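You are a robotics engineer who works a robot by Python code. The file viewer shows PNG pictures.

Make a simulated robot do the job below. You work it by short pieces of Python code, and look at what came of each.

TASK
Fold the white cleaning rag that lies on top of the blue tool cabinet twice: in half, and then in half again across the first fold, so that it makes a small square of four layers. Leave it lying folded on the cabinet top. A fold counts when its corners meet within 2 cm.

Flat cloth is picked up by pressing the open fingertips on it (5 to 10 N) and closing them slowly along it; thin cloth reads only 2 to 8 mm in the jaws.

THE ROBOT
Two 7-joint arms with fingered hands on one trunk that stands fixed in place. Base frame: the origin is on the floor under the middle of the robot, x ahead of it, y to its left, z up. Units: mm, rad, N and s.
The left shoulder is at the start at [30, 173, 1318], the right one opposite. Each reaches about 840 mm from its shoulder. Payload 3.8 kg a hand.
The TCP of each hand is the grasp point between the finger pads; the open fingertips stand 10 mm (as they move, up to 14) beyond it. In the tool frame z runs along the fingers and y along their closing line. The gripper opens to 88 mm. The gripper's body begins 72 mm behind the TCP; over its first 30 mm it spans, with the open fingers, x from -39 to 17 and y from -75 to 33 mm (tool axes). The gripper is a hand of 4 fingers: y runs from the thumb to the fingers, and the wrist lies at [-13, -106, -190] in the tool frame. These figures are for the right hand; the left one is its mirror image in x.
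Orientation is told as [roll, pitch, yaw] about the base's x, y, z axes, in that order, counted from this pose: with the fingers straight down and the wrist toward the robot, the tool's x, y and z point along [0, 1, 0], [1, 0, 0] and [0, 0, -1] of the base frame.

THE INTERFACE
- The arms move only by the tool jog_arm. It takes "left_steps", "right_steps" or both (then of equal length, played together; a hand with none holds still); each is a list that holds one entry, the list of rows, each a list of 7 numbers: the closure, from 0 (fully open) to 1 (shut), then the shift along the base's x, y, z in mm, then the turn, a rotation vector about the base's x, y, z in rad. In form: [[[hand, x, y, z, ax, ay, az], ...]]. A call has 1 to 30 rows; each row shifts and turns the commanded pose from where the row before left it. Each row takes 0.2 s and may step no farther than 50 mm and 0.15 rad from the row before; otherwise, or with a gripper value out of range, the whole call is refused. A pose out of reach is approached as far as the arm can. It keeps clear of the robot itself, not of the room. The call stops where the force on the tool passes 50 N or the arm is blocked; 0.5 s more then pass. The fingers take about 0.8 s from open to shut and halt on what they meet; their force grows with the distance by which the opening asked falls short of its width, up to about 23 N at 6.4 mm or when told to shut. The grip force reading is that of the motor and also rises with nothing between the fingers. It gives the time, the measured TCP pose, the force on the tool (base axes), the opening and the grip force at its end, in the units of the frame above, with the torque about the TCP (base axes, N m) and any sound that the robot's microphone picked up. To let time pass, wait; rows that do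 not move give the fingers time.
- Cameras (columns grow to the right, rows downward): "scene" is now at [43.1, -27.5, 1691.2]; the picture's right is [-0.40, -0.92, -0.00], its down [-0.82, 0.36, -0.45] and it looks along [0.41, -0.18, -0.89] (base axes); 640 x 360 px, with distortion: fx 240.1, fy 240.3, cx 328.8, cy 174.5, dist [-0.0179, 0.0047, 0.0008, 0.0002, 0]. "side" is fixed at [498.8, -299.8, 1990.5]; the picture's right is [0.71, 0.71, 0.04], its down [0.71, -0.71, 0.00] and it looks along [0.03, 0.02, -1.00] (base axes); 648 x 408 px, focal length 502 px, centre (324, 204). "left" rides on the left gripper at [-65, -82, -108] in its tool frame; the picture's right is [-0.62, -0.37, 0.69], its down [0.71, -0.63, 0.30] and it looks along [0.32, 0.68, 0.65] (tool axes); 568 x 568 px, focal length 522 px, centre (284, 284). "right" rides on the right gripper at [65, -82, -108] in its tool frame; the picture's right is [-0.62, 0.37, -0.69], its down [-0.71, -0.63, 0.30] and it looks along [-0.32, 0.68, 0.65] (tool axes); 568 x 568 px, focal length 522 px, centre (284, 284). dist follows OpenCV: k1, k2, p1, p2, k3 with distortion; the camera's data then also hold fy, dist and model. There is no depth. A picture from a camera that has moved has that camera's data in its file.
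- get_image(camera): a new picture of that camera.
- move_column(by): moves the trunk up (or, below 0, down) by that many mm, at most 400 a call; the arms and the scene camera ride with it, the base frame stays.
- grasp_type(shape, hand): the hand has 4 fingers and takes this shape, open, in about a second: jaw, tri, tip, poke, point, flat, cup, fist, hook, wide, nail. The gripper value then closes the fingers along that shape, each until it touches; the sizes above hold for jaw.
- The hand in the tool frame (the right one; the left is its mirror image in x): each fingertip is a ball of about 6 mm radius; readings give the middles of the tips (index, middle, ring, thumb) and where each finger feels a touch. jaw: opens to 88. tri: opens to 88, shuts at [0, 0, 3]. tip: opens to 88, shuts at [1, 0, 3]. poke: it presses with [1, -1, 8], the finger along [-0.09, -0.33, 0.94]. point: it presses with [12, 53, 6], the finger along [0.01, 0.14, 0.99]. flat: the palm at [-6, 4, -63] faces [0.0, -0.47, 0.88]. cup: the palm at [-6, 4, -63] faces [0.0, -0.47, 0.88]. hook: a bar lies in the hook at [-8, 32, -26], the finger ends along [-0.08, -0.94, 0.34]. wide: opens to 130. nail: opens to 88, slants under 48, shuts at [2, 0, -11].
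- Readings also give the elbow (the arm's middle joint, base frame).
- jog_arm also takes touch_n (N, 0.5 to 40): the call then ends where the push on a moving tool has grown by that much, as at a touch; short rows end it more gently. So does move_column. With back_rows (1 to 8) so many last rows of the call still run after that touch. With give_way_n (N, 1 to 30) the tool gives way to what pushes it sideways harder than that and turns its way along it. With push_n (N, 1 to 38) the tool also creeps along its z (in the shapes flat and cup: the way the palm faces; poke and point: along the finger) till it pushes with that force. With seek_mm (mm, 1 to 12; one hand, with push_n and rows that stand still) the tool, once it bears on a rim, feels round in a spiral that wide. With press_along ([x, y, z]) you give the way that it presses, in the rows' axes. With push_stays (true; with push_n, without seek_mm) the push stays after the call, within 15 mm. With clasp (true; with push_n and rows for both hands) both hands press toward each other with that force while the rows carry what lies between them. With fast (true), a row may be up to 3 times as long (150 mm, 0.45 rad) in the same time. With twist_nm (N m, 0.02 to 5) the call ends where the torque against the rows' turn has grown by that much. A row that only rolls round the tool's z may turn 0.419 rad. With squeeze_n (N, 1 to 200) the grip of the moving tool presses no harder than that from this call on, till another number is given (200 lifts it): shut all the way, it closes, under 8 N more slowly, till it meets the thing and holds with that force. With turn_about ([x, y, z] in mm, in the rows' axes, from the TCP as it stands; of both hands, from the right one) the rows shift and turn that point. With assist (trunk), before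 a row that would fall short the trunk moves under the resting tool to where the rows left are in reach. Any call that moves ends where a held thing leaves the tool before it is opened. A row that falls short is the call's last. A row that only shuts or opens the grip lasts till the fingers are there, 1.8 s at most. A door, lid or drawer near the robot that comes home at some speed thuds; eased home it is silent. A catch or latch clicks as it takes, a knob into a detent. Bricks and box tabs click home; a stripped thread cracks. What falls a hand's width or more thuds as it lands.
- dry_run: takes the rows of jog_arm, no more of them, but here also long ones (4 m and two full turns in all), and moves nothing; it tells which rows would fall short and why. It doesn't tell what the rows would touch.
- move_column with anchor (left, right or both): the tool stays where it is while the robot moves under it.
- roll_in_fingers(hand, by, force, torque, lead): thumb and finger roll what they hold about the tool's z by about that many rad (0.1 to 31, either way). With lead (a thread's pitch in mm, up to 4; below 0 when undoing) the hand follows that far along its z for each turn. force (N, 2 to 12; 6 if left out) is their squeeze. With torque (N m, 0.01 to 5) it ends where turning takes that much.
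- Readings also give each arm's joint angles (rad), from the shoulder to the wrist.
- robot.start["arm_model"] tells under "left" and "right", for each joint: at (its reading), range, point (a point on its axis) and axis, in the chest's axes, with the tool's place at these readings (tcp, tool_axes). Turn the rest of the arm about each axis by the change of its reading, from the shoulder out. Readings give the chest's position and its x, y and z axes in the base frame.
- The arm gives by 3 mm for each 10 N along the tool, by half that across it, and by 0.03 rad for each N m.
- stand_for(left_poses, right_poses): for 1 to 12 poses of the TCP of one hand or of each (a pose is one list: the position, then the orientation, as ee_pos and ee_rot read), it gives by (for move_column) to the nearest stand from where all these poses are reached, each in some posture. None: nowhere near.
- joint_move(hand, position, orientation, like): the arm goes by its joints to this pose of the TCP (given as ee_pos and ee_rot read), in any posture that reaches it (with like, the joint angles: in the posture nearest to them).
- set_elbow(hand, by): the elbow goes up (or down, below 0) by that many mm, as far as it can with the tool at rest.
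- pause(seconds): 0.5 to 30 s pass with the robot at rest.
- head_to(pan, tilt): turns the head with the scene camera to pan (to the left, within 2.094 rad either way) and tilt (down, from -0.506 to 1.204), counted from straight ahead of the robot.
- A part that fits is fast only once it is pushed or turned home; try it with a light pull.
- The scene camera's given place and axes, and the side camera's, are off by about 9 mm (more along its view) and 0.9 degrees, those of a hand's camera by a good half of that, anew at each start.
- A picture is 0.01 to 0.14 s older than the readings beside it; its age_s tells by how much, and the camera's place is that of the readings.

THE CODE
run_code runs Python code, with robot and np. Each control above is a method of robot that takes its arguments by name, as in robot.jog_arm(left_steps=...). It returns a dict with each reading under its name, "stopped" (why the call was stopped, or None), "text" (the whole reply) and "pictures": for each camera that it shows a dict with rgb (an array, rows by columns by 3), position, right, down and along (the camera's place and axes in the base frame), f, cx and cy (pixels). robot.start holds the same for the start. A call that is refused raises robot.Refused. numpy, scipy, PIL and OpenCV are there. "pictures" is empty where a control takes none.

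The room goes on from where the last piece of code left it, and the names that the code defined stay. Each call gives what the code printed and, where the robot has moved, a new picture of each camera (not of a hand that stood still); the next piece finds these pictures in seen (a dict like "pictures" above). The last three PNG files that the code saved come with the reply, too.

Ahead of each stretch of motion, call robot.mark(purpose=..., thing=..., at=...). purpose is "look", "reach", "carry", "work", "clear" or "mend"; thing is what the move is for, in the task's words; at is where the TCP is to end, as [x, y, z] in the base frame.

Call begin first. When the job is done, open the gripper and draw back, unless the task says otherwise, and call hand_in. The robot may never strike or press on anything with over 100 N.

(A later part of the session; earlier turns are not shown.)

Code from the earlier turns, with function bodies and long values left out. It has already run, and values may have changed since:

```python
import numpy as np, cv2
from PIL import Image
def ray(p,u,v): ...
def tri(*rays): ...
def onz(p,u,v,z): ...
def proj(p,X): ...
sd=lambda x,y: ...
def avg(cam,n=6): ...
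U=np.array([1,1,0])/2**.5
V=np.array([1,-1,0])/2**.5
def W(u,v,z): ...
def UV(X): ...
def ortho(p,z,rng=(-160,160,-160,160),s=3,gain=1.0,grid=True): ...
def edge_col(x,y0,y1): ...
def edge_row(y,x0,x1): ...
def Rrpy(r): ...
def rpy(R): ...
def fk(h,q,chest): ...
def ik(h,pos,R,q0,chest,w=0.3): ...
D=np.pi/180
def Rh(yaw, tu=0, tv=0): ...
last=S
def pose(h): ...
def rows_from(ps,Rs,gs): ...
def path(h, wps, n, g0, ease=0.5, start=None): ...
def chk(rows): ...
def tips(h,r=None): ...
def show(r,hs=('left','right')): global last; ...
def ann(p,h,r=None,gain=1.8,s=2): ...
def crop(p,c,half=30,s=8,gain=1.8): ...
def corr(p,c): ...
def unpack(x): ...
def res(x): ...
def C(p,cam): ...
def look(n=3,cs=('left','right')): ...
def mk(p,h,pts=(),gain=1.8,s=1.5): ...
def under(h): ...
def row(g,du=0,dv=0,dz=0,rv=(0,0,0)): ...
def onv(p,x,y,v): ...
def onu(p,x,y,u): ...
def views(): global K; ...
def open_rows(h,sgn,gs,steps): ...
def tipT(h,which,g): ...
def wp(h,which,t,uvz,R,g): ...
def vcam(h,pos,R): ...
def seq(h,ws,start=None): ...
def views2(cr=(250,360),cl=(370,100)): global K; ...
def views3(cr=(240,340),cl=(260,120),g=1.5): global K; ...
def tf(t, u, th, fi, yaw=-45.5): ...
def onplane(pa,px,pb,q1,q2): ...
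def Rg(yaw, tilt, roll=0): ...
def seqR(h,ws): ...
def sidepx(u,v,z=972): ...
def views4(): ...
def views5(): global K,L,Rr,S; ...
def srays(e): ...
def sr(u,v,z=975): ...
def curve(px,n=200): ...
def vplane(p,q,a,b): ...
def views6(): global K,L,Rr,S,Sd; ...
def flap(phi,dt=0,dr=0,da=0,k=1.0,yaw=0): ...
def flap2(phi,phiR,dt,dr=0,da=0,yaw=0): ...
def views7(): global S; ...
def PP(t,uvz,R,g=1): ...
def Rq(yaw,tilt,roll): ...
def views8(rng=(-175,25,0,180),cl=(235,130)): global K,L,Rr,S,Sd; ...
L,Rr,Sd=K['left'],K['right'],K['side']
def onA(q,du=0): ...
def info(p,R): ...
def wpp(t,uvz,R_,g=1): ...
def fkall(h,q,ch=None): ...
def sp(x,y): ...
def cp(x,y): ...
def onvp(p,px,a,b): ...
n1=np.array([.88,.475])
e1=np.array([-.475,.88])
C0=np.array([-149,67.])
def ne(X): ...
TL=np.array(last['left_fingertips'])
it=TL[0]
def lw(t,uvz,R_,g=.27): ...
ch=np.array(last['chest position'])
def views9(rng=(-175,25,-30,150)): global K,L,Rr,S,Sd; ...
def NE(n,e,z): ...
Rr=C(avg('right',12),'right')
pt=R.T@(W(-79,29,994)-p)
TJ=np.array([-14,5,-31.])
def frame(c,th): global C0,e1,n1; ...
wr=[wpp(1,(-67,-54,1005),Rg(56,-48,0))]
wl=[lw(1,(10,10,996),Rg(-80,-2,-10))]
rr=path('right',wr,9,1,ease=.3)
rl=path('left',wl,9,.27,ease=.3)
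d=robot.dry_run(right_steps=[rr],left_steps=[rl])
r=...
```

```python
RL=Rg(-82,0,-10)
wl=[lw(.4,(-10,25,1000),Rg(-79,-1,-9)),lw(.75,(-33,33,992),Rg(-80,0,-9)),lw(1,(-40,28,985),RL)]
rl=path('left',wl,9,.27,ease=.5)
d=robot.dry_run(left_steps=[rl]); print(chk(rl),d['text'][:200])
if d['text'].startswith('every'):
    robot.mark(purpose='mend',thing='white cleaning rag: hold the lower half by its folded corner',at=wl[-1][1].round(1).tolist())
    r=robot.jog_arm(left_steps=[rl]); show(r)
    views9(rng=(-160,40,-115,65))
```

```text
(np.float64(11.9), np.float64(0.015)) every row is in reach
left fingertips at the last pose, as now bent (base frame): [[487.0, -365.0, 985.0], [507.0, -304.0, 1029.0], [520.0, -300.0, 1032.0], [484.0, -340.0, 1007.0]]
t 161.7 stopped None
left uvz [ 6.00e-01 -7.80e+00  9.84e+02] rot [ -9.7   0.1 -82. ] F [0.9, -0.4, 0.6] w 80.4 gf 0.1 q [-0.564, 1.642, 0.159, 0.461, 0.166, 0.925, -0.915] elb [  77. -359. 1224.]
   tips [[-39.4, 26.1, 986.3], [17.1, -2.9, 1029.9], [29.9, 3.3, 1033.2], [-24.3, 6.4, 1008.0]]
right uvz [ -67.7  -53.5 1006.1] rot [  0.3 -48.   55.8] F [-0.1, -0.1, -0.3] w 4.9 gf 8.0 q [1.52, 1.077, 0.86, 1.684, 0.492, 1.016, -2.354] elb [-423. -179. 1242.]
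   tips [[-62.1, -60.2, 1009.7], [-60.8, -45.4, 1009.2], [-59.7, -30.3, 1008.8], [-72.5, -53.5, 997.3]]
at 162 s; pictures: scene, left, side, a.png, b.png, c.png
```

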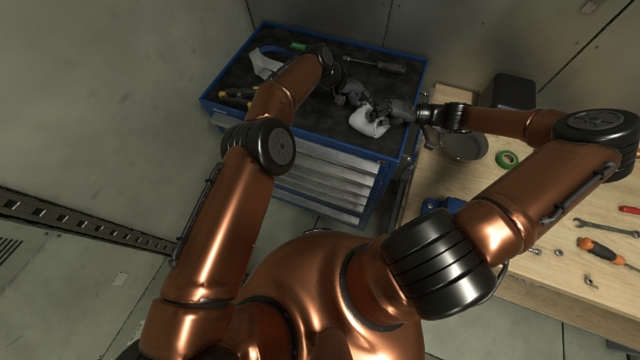

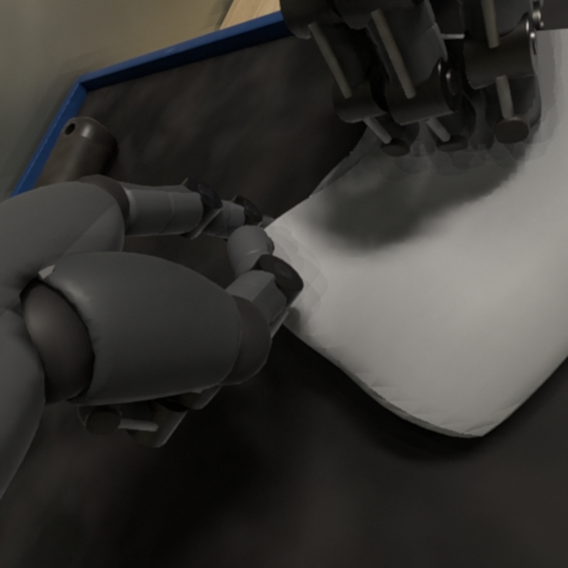

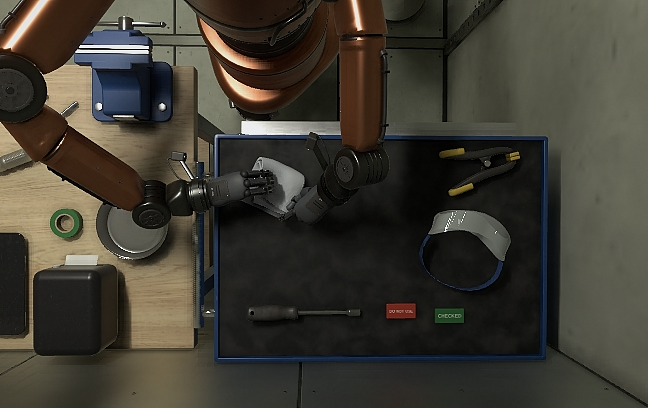

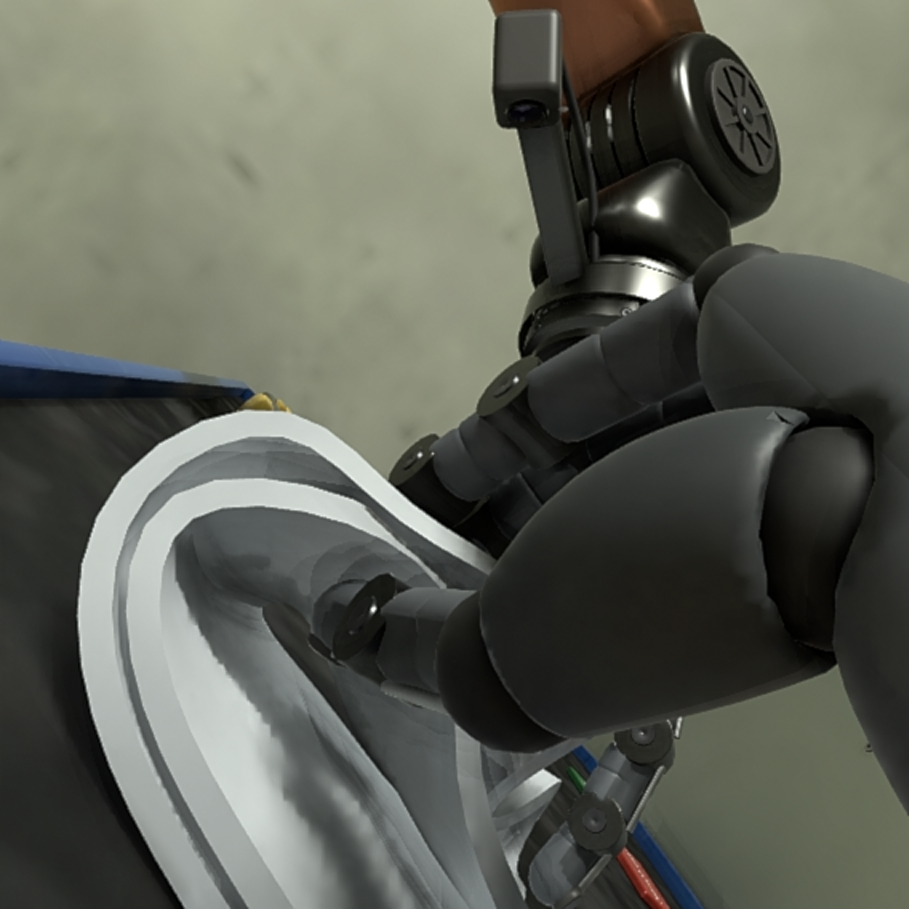

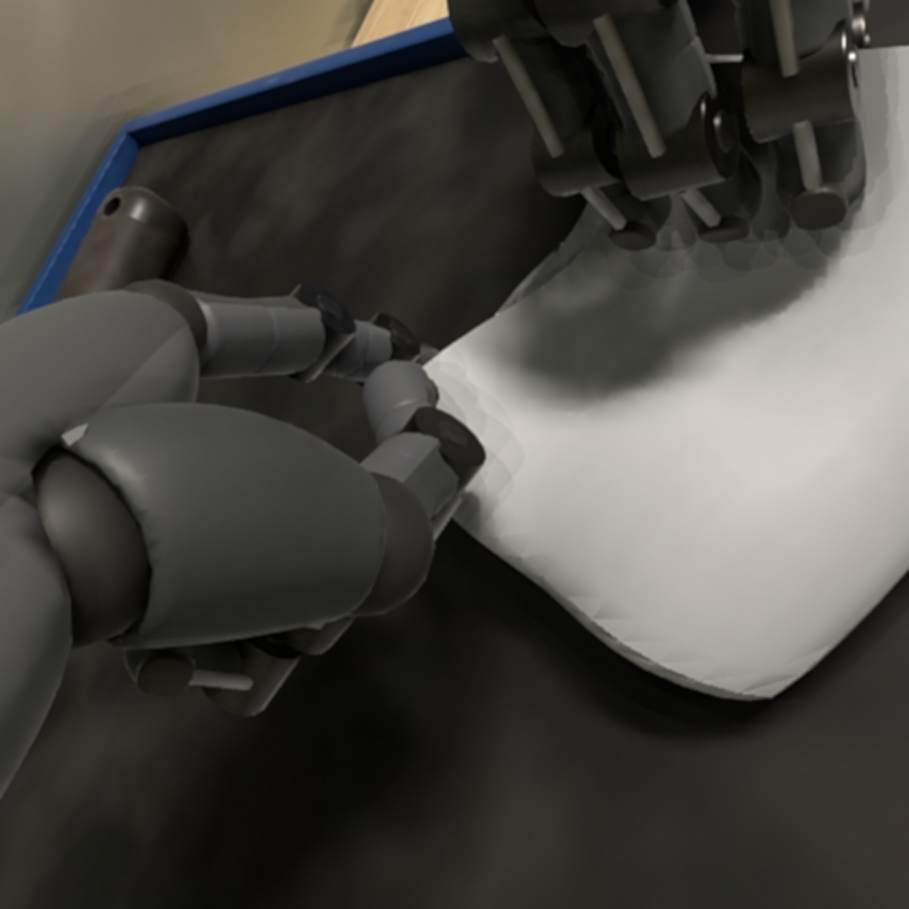

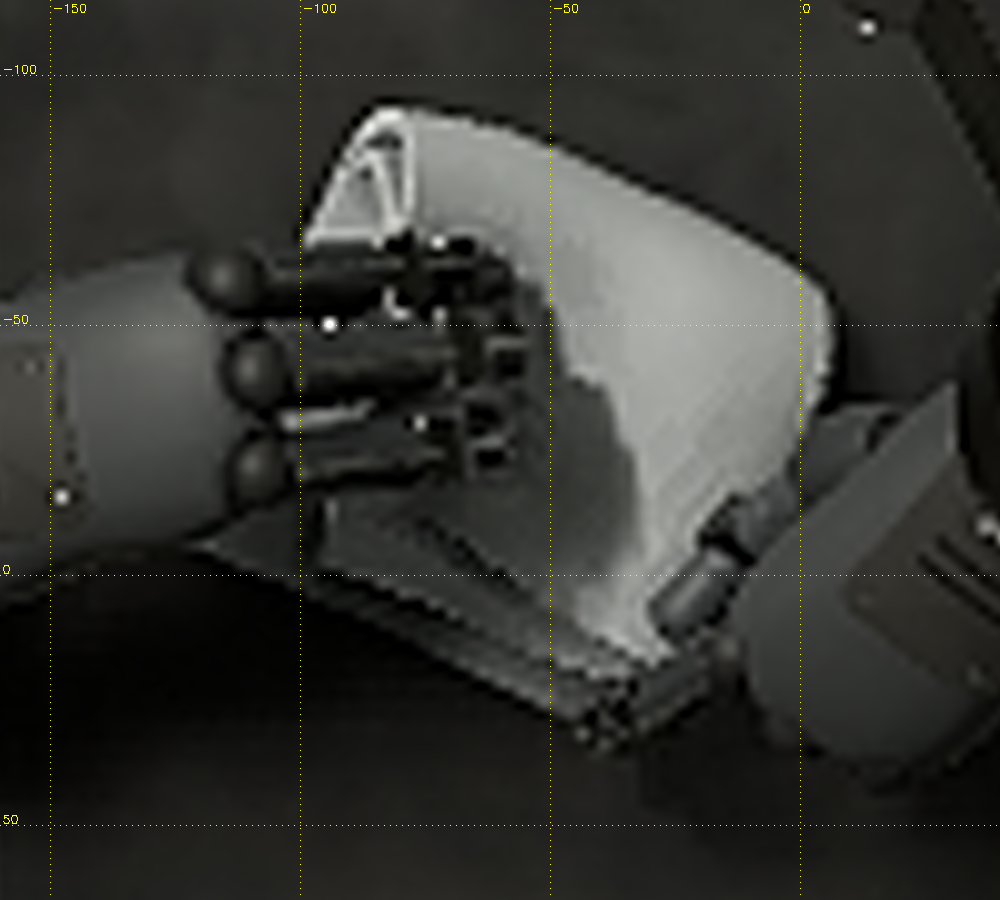

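```python
rows=[row(.27,-.2,-1.0,-1.5),row(.27,-.2,-.9,-1.5)]+[row(.27)]*5
robot.mark(purpose='mend',thing='white cleaning rag: hold the lower half by its folded corner',at=(pose('left')[0]+[0,0,-7]).round(1).tolist())
r=robot.jog_arm(left_steps=[rows],push_n=3.0,press_along=[0,0,-1],push_stays=True); show(r); print(r.get('left_mean force'))
views9(rng=(-160,40,-115,65))
```

```text
t 163.6 stopped None
left uvz [  1.9  -9.8 972. ] rot [ -9.6   0.  -81.9] F [0.8, 0.6, 0.6] w 80.4 gf 0.1 q [-0.555, 1.655, 0.164, 0.473, 0.166, 0.902, -0.93] elb [  77. -358. 1218.]
   tips [[-38.1, 24.2, 974.4], [18.4, -5.1, 1017.9], [31.2, 1.2, 1021.2], [-23.0, 4.5, 996.0]]
right uvz [ -67.6  -53.7 1006.2] rot [  0.3 -48.   55.8] F [-0.4, -0.4, -0.5] w 4.9 gf 7.9 q [1.52, 1.077, 0.86, 1.684, 0.492, 1.016, -2.354] elb [-423. -179. 1242.]
   tips [[-62.0, -60.4, 1009.8], [-60.7, -45.7, 1009.3], [-59.5, -30.5, 1008.9], [-72.4, -53.8, 997.4]]
[0.04, 0.14, 0.43]
at 164 s; pictures: scene, left, side, a.png, b.png, c.png
```

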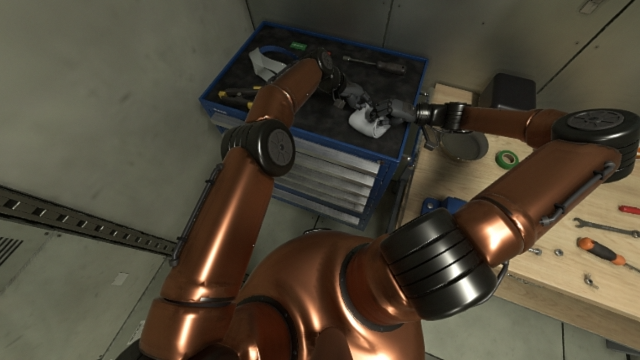

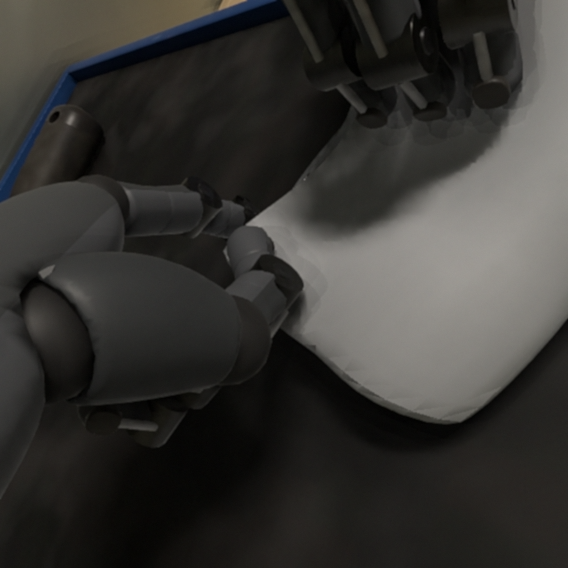

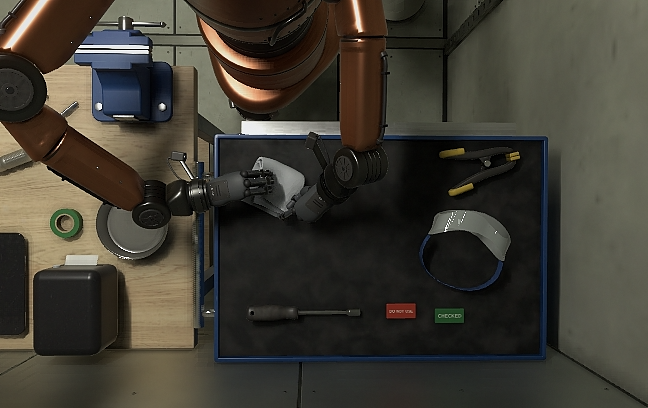

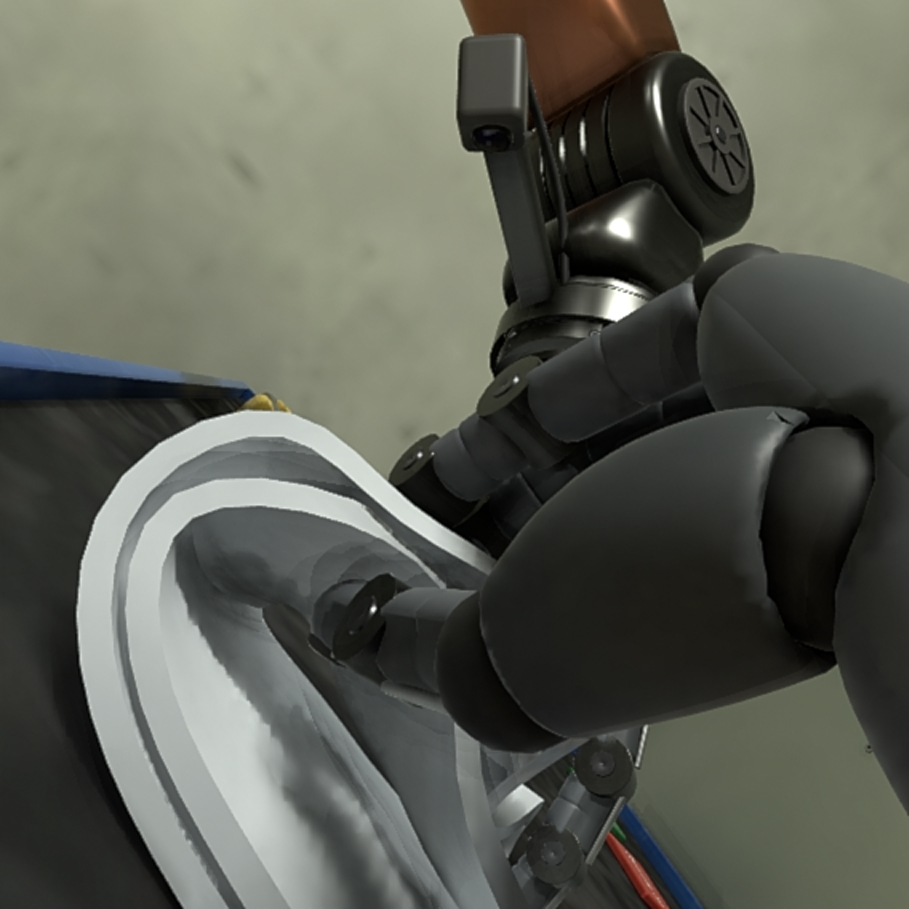

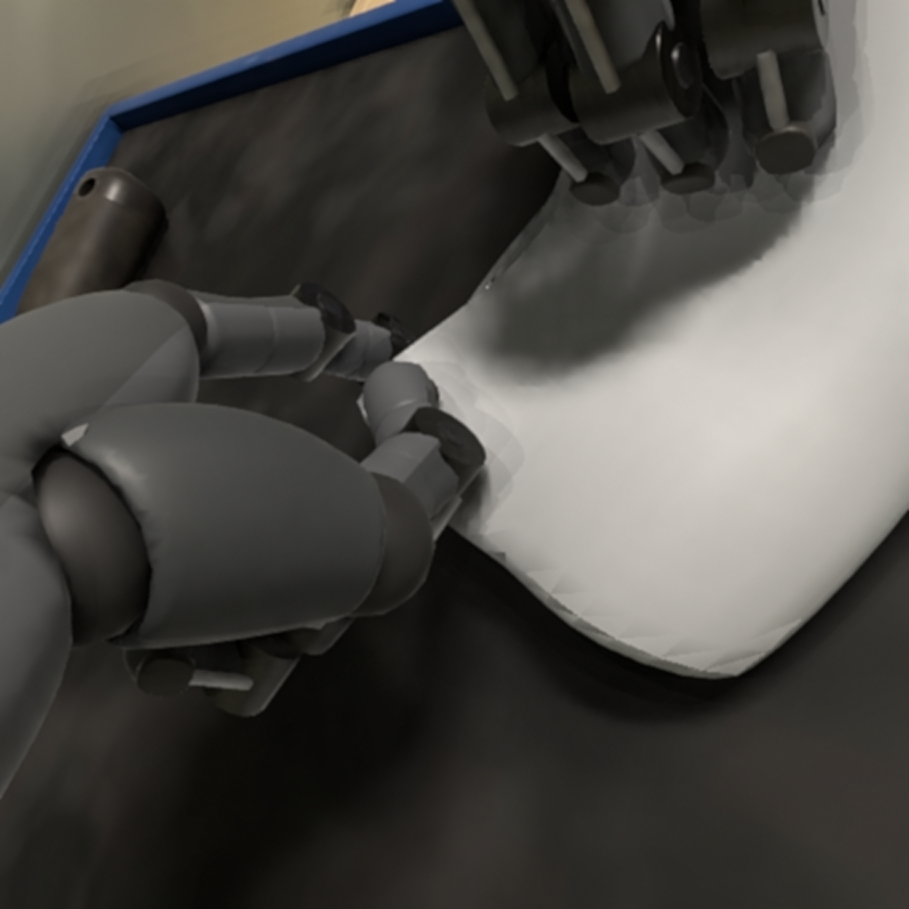

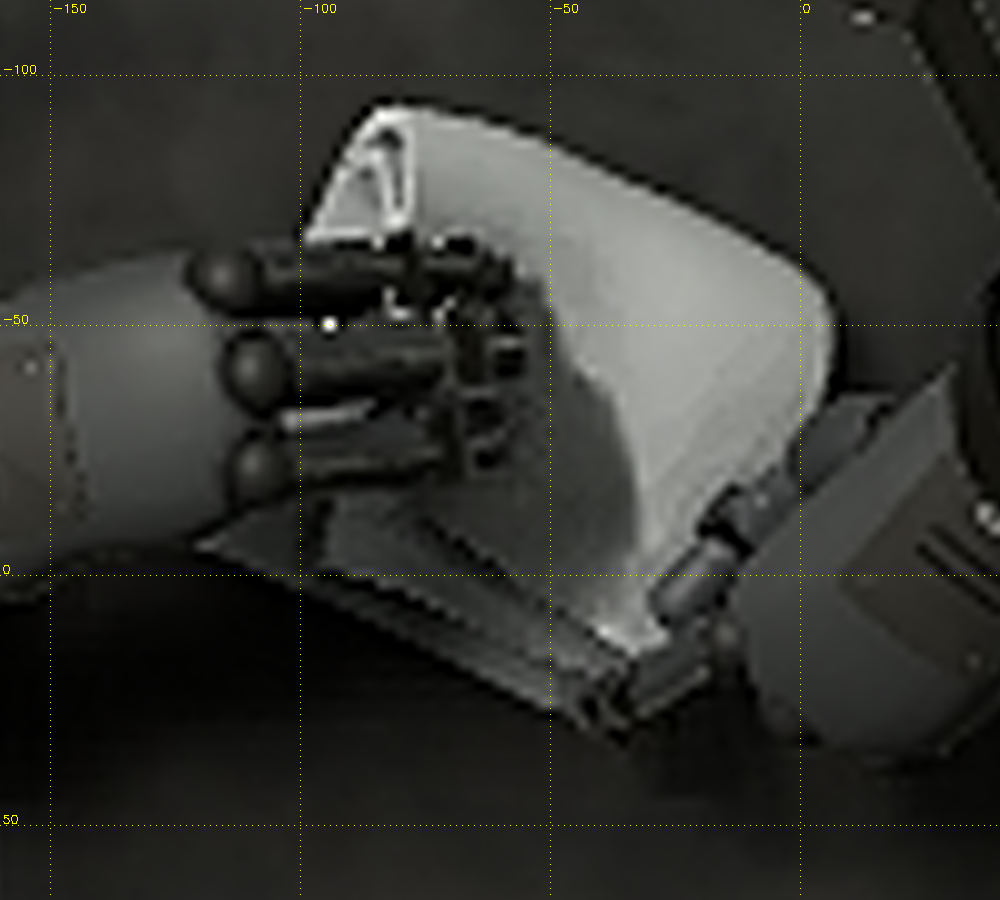

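```python
frame((-124,-7),24.3)
p,R=pose('right'); pc=UV(p+R@pt); print(ne(pc))
n_,e_,z_=ne(pc)
wr=[wpp(.25,NE(n_-1,e_,z_+2),Rg(55,-49,-1)),wpp(1,NE(n_-16,e_+4,z_+2),Rg(45,-52,-2))]
rr=path('right',wr,10,1,ease=.5)
d=robot.dry_run(right_steps=[rr]); print(chk(rr),info(wr[-1][1],wr[-1][2]),d['text'][:40])
robot.mark(purpose='mend',thing='white cleaning rag: draw the upper flap square over the lower half',at=wr[-1][1].round(1).tolist())
r=robot.jog_arm(right_steps=[rr]); show(r); print(r.get('left_mean force'))
views9(rng=(-160,40,-115,65))
```

```text
[  31.7  -67.2 1002.7]
(np.float64(2.9), np.float64(0.033)) ('wrist', [-300.0, -50.0, 1042.0], 'cam', [-218.0, -126.0, 1009.0], 'thenar', [-162.0, -59.0, 1006.0]) every row is in reach
right fingertips a
t 166.1 stopped None
left uvz [ 7.000e-01 -9.300e+00  9.709e+02] rot [ -9.6  -0.1 -81.9] F [-0.8, -0.1, 1.3] w 80.4 gf 0.1 q [-0.553, 1.658, 0.166, 0.471, 0.168, 0.899, -0.934] elb [  76. -360. 1217.]
   tips [[-38.9, 26.3, 972.7], [17.3, -4.6, 1016.7], [30.1, 1.6, 1020.1], [-24.2, 5.0, 995.0]]
right uvz [ -84.8  -57.9 1011.2] rot [ -2.2 -52.   45. ] F [0.8, 0.4, -0.5] w 4.9 gf 8.2 q [1.724, 1.126, 0.96, 1.864, 0.614, 0.848, -2.529] elb [-469. -217. 1229.]
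   tips [[-78.1, -63.3, 1015.1], [-80.1, -48.6, 1014.9], [-82.3, -33.6, 1014.8], [-89.2, -58.2, 1001.7]]
None
at 166 s; pictures: scene, right, side, a.png, b.png, c.png
```

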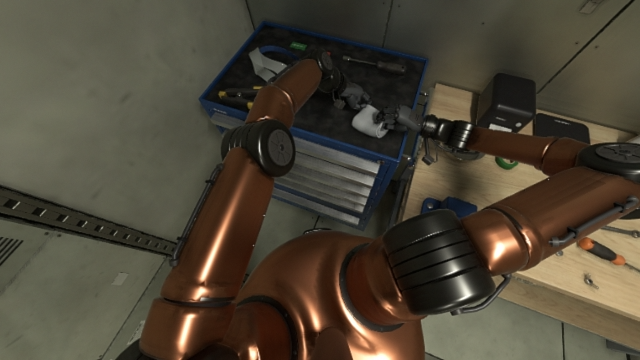

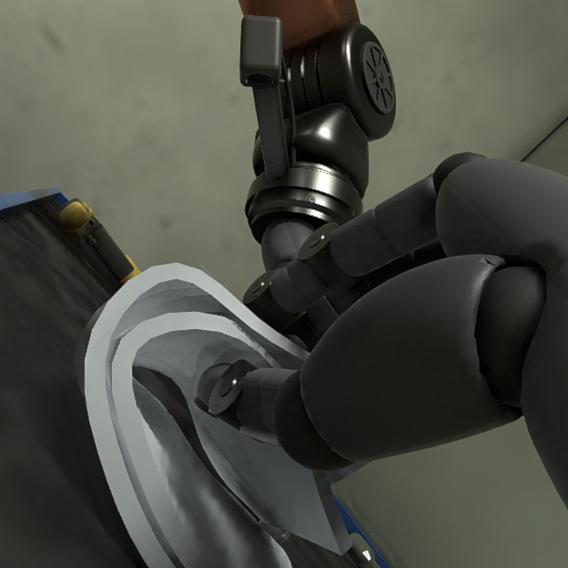

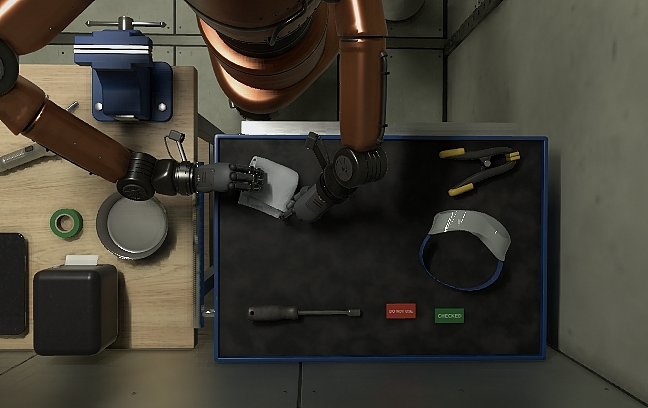

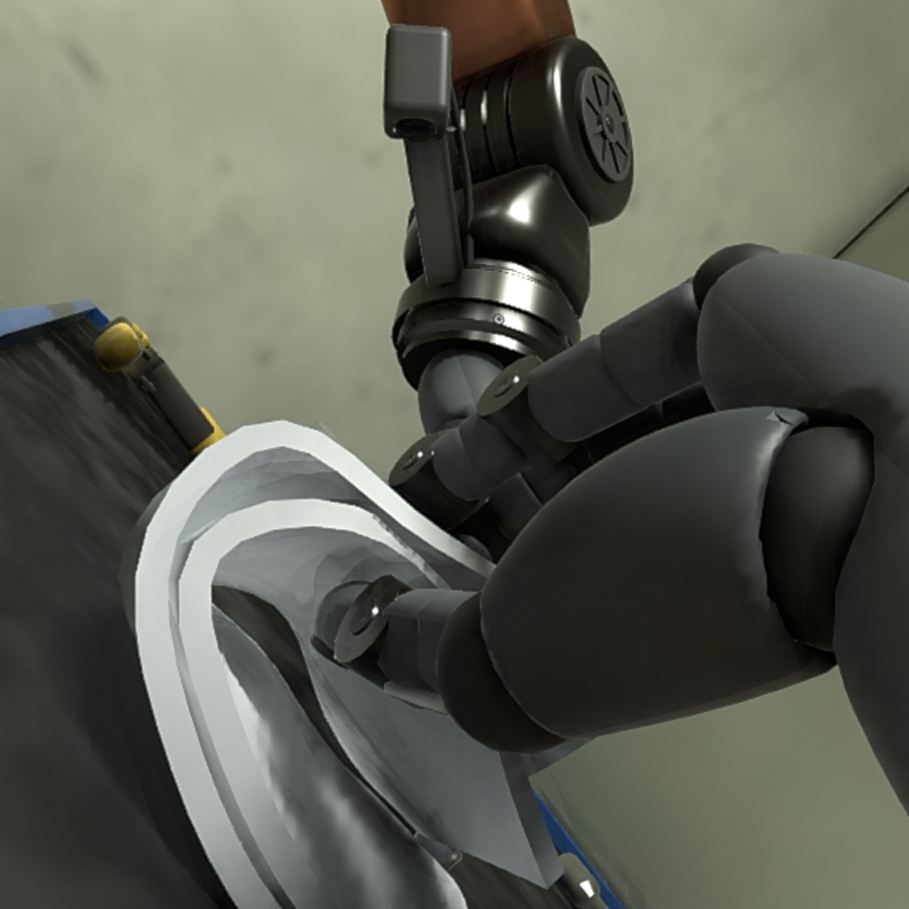

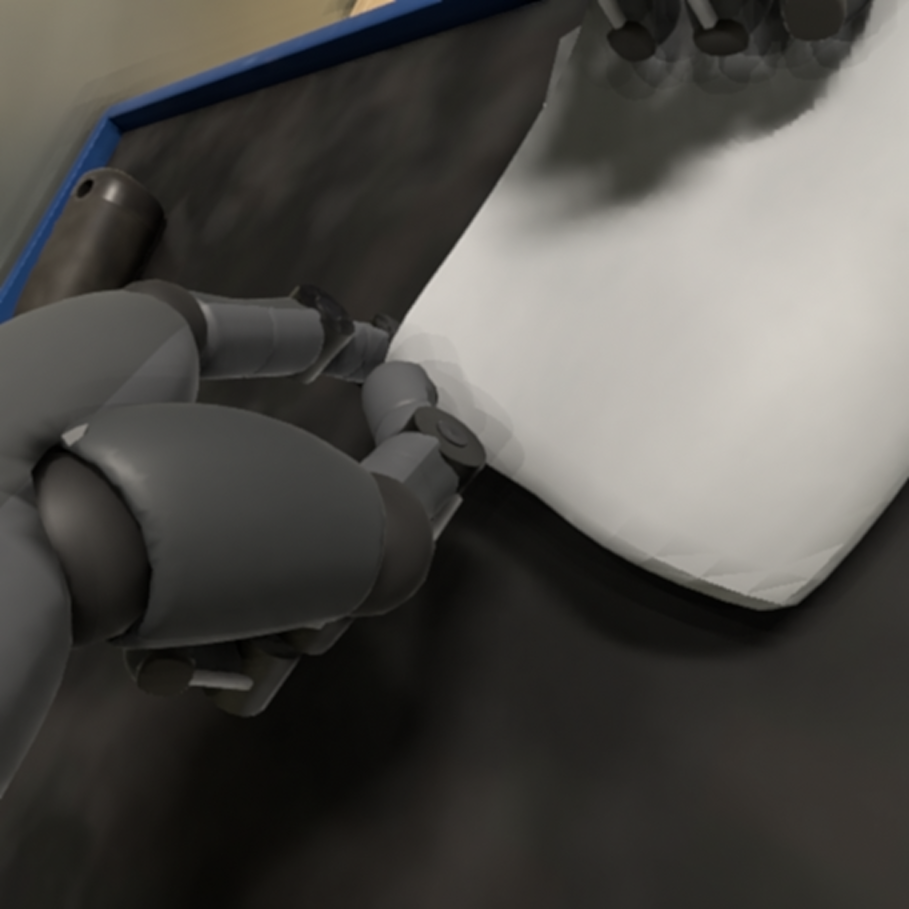

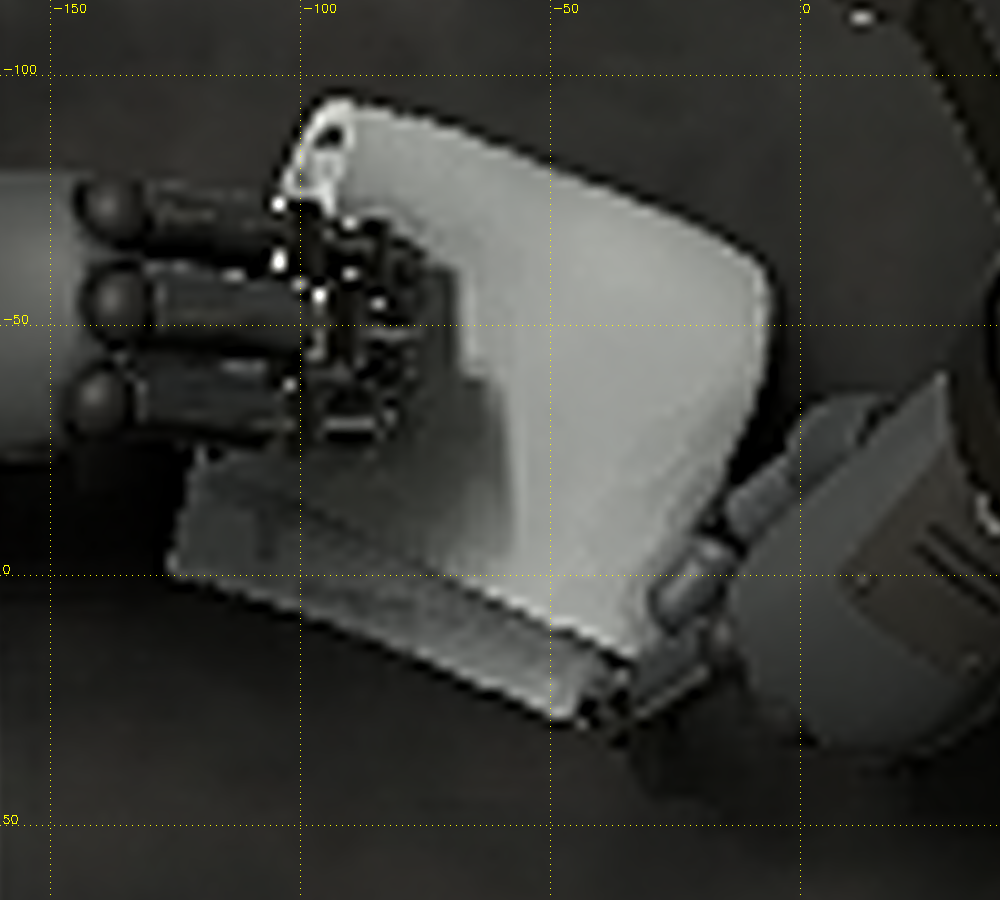

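```python
Sd=C(avg('side',16),'side')
frame((-127,0),20)
for nm,cam,px,uv in (('A',L,(561/1.6,40/1.6),(-120,-25)),('B',Rr,(553/1.6,884/1.6),(-108,-2)),('LF',Rr,(440/1.6,870/1.6),(-44,30))):
    X,e=tri(ray(cam,*px),sr(*uv,978)); print(nm,UV(X).round(1),ne(UV(X)),e)
Image.fromarray(ortho(Sd,978,rng=(-140,-10,-45,45),s=9,gain=1.7)).save('c.png')
Image.fromarray(crop(Rr,(300,480),88,6,1.8)).save('a.png')
S=avg('scene',12); Image.fromarray(crop(S,(372,118),26,17,1.5)).save('b.png')
print(ne(UV(pose('right')[0]+pose('right')[1]@pt)), ne(UV(tips('left')[0])), ne(UV(tips('left')[3])))
```

```text
A [-106.6  -14.3 1001.3] [  14.3  -20.4 1001.3] [14.6, 14.6]
B [-105.1   -2.8  997. ] [ 19.6 -10.2 997. ] [1.0, 1.0]
LF [-43.9  29.6 971.3] [ 8.820e+01 -6.000e-01  9.713e+02] [0.8, 0.8]
[  20.1  -70.3 1007.7] [ 91.8  -5.4 972.7] [ 98.3 -30.5 995. ]
at 166 s; pictures: c.png, a.png, b.png
```

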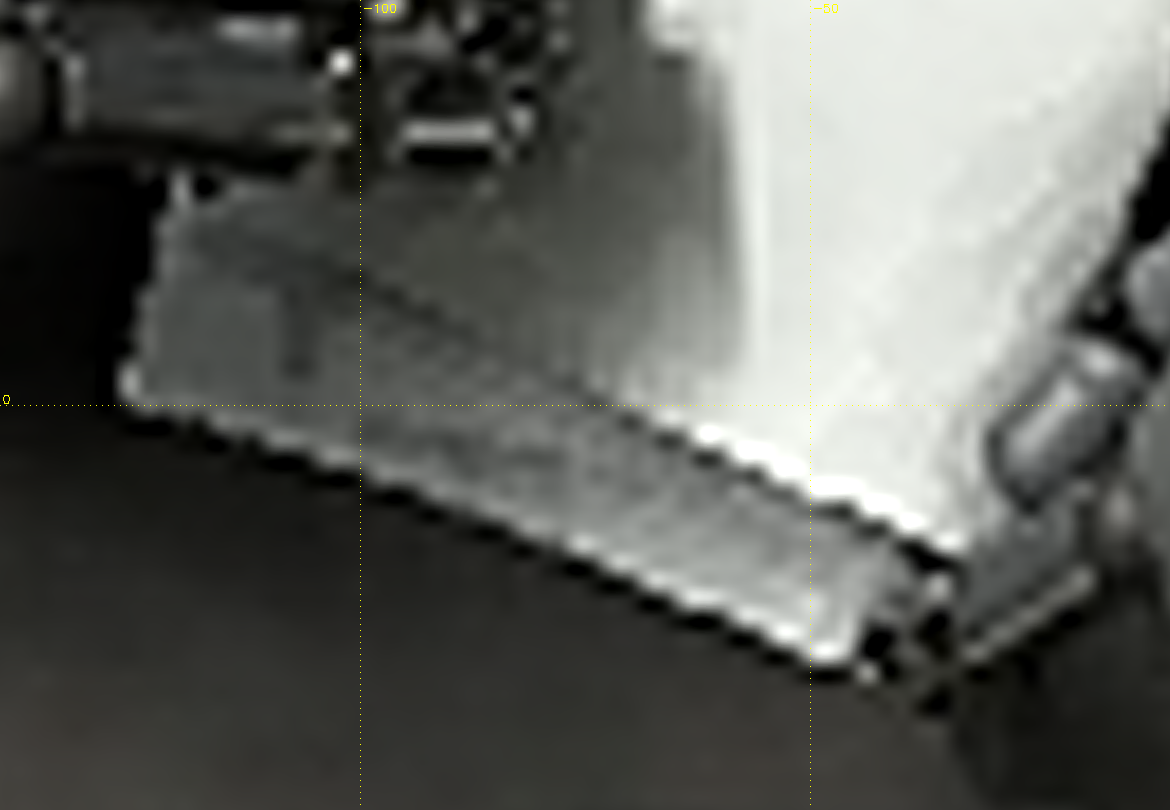

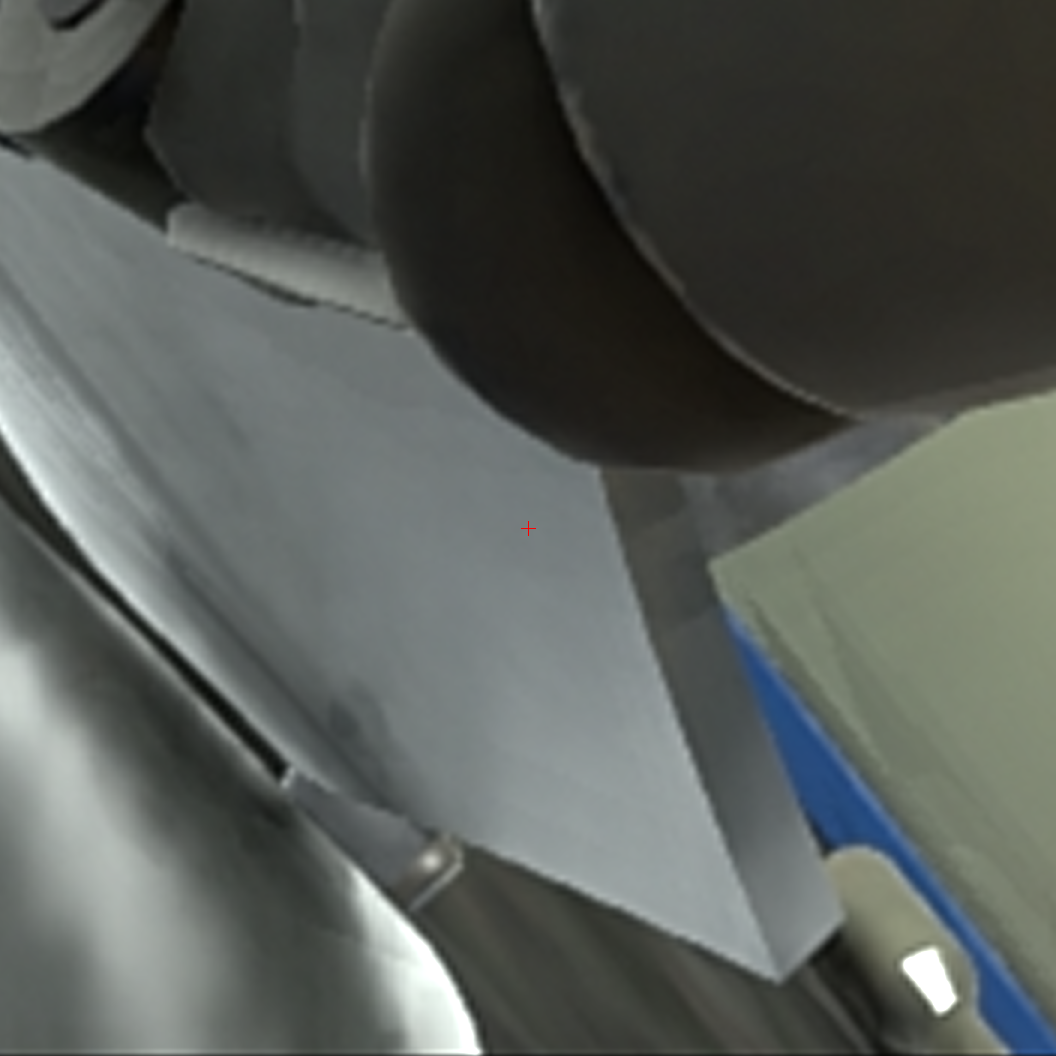

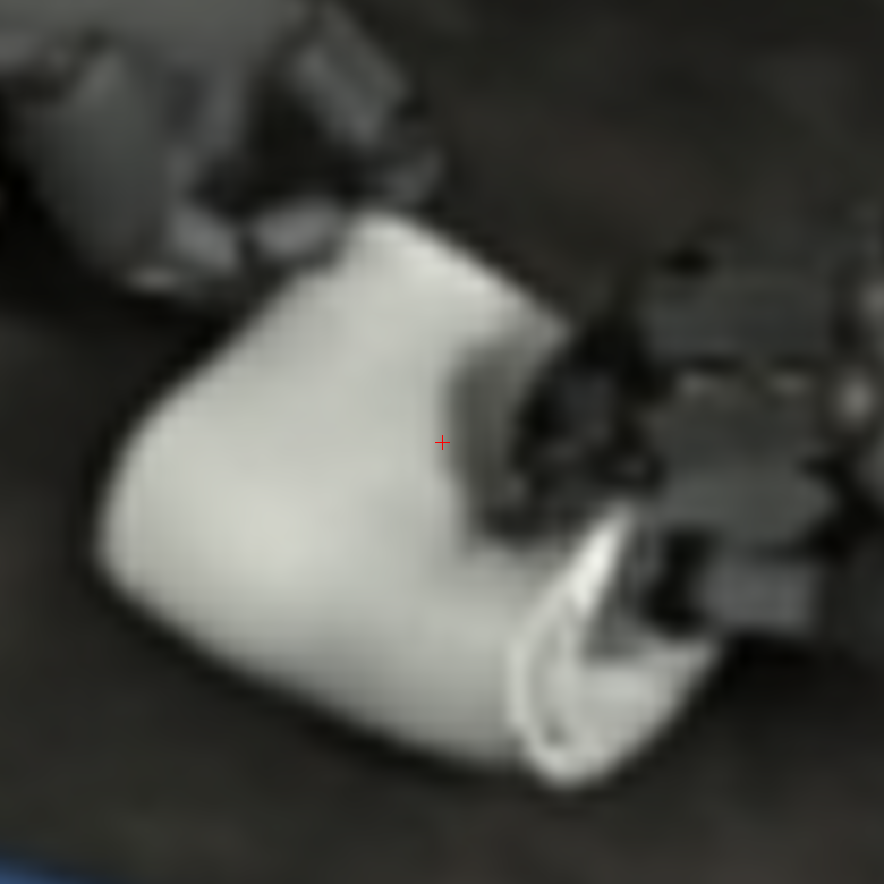

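```python
p,R=pose('right'); n_,e_,z_=ne(UV(p+R@pt))
wr=[wpp(.35,NE(n_-6,e_+3,z_),Rg(41,-52,-2)),wpp(1,NE(n_-8,e_+20,z_-1),Rg(33,-52,-2))]
rr=path('right',wr,11,1,ease=.5)
d=robot.dry_run(right_steps=[rr]); print(chk(rr),info(wr[-1][1],wr[-1][2]),d['text'][:40])
robot.mark(purpose='mend',thing='white cleaning rag: draw the upper flap forward onto the lower corners',at=wr[-1][1].round(1).tolist())
r=robot.jog_arm(right_steps=[rr]); show(r)
views9(rng=(-160,40,-115,65))
```

```text
(np.float64(2.9), np.float64(0.025)) ('wrist', [-311.0, -81.0, 1044.0], 'cam', [-216.0, -137.0, 1011.0], 'thenar', [-175.0, -60.0, 1008.0]) every row is in reach
right fingertips a
t 168.8 stopped None
left uvz [ 8.000e-01 -9.300e+00  9.711e+02] rot [ -9.7  -0.1 -82. ] F [-0.2, -0.6, 2.1] w 80.4 gf 0.1 q [-0.553, 1.658, 0.166, 0.471, 0.168, 0.899, -0.934] elb [  76. -360. 1217.]
   tips [[-40.2, 26.0, 973.9], [17.4, -4.5, 1016.9], [30.2, 1.7, 1020.2], [-24.1, 5.0, 995.2]]
right uvz [ -99.9  -41.2 1008. ] rot [ -2.1 -51.7  33.3] F [-0.5, 1.0, -0.3] w 4.9 gf 8.6 q [1.848, 1.19, 1.045, 1.955, 0.724, 0.667, -2.651] elb [-490. -247. 1211.]
   tips [[-92.2, -45.1, 1011.9], [-97.1, -31.2, 1011.6], [-102.3, -16.9, 1011.6], [-104.2, -42.4, 998.5]]
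at 169 s; pictures: scene, right, side, a.png, b.png, c.png
```

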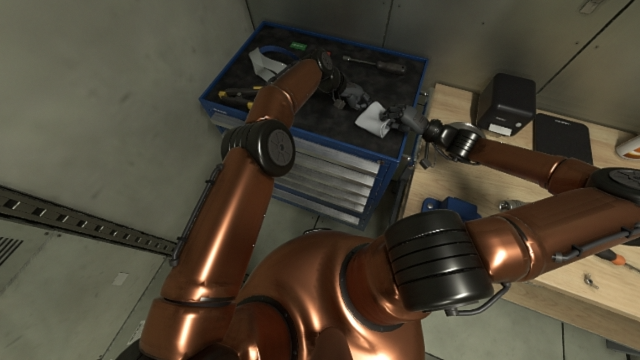

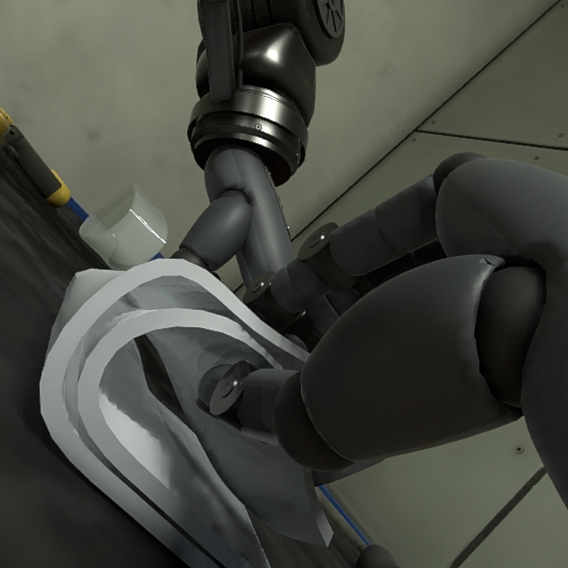

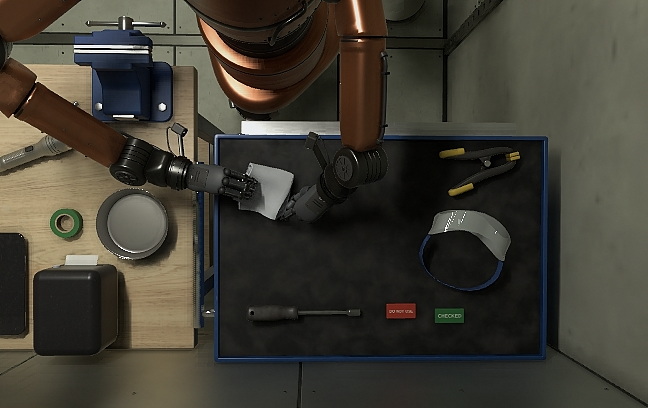

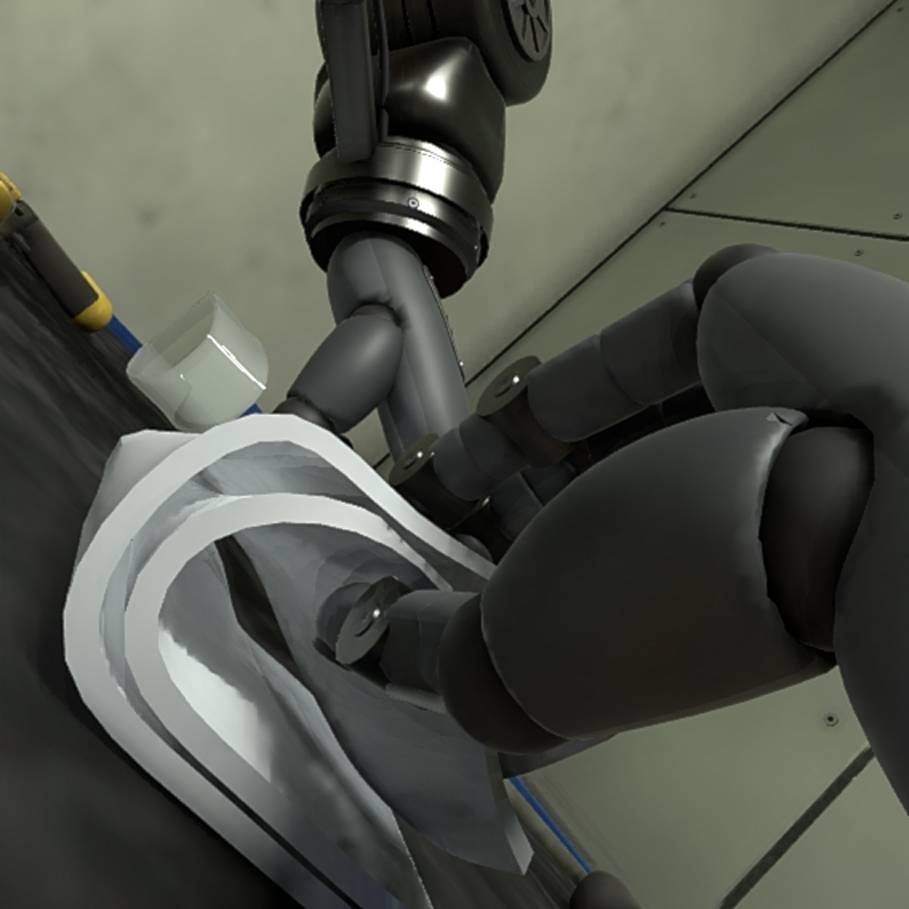

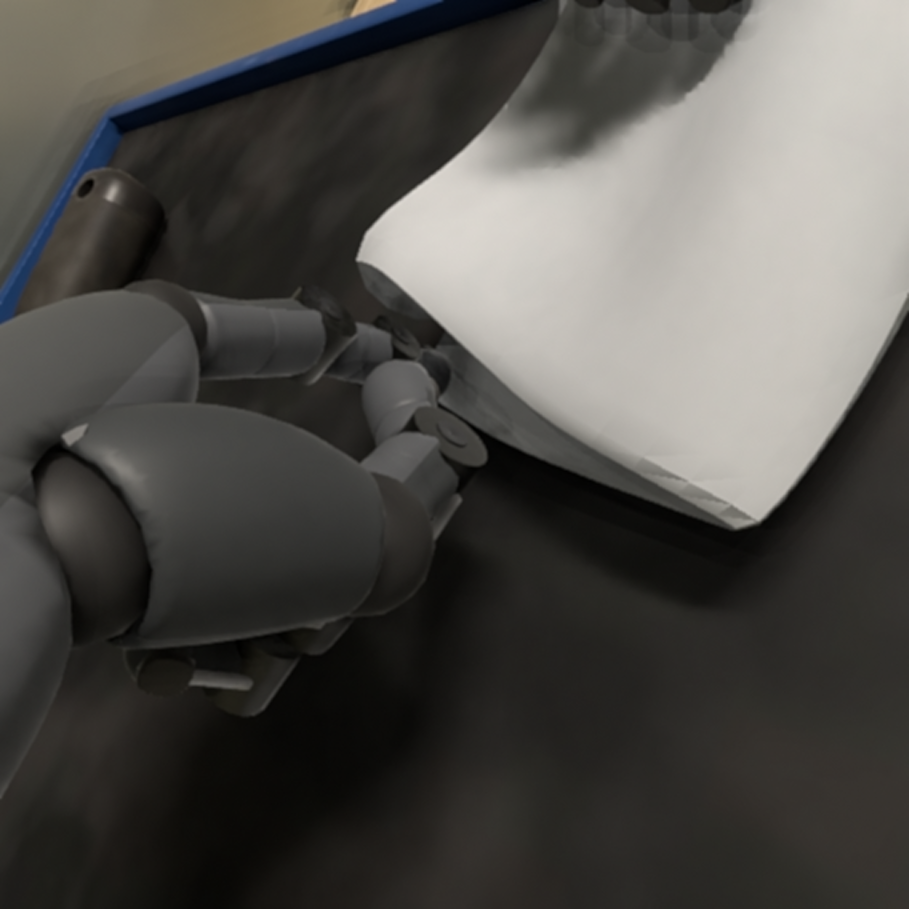

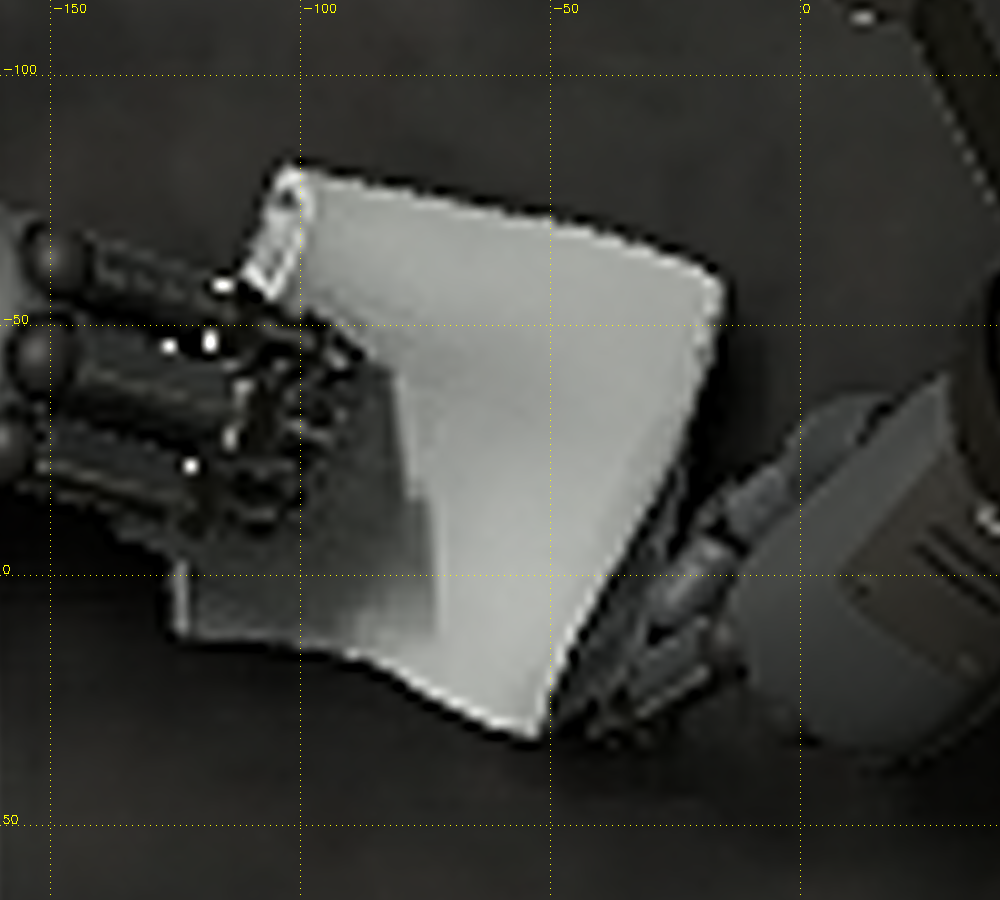

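```python
Sd=C(avg('side',16),'side')
print('C bottom',[UV(onz(Rr,x/1.6,y/1.6,965.5))[:2].round(1).tolist() for x,y in ((130,762),(210,830),(300,903))])
print('D top open',[UV(onz(Rr,x/1.6,y/1.6,975))[:2].round(1).tolist() for x,y in ((230,760),(300,820),(395,900))])
print('D top far',[UV(onz(Rr,x/1.6,y/1.6,975))[:2].round(1).tolist() for x,y in ((397,820),(410,860),(426,905))])
for nm,cam,px,uv in (('B',Rr,(527/1.6,868/1.6),(-124,12)),('UF',L,(360/1.6,260/1.6),(-53,32))):
    X,e=tri(ray(cam,*px),sr(*uv,978)); print(nm,UV(X).round(1),e)
Image.fromarray(ortho(Sd,978,rng=(-155,-25,-45,45),s=9,gain=1.9)).save('c.png')
Image.fromarray(crop(Rr,(300,480),88,6,1.8)).save('a.png')
S=avg('scene',12); Image.fromarray(crop(S,(375,118),26,17,1.5)).save('b.png')
print(UV(pose('right')[0]+pose('right')[1]@pt))
```

```text
C bottom [[-106.6, -53.5], [-110.6, -37.4], [-114.7, -17.2]]
D top open [[-109.3, -43.6], [-112.3, -27.9], [-116.3, -3.6]]
D top far [[-80.3, 22.3], [-95.9, 16.1], [-110.1, 11.1]]
B [-120.9   11.   994.1] [1.1, 1.1]
UF [-51.9  31.3 996.2] [0.1, 0.1]
[ -99.00520695  -42.35463484 1004.52227096]
at 169 s; pictures: c.png, a.png, b.png
```

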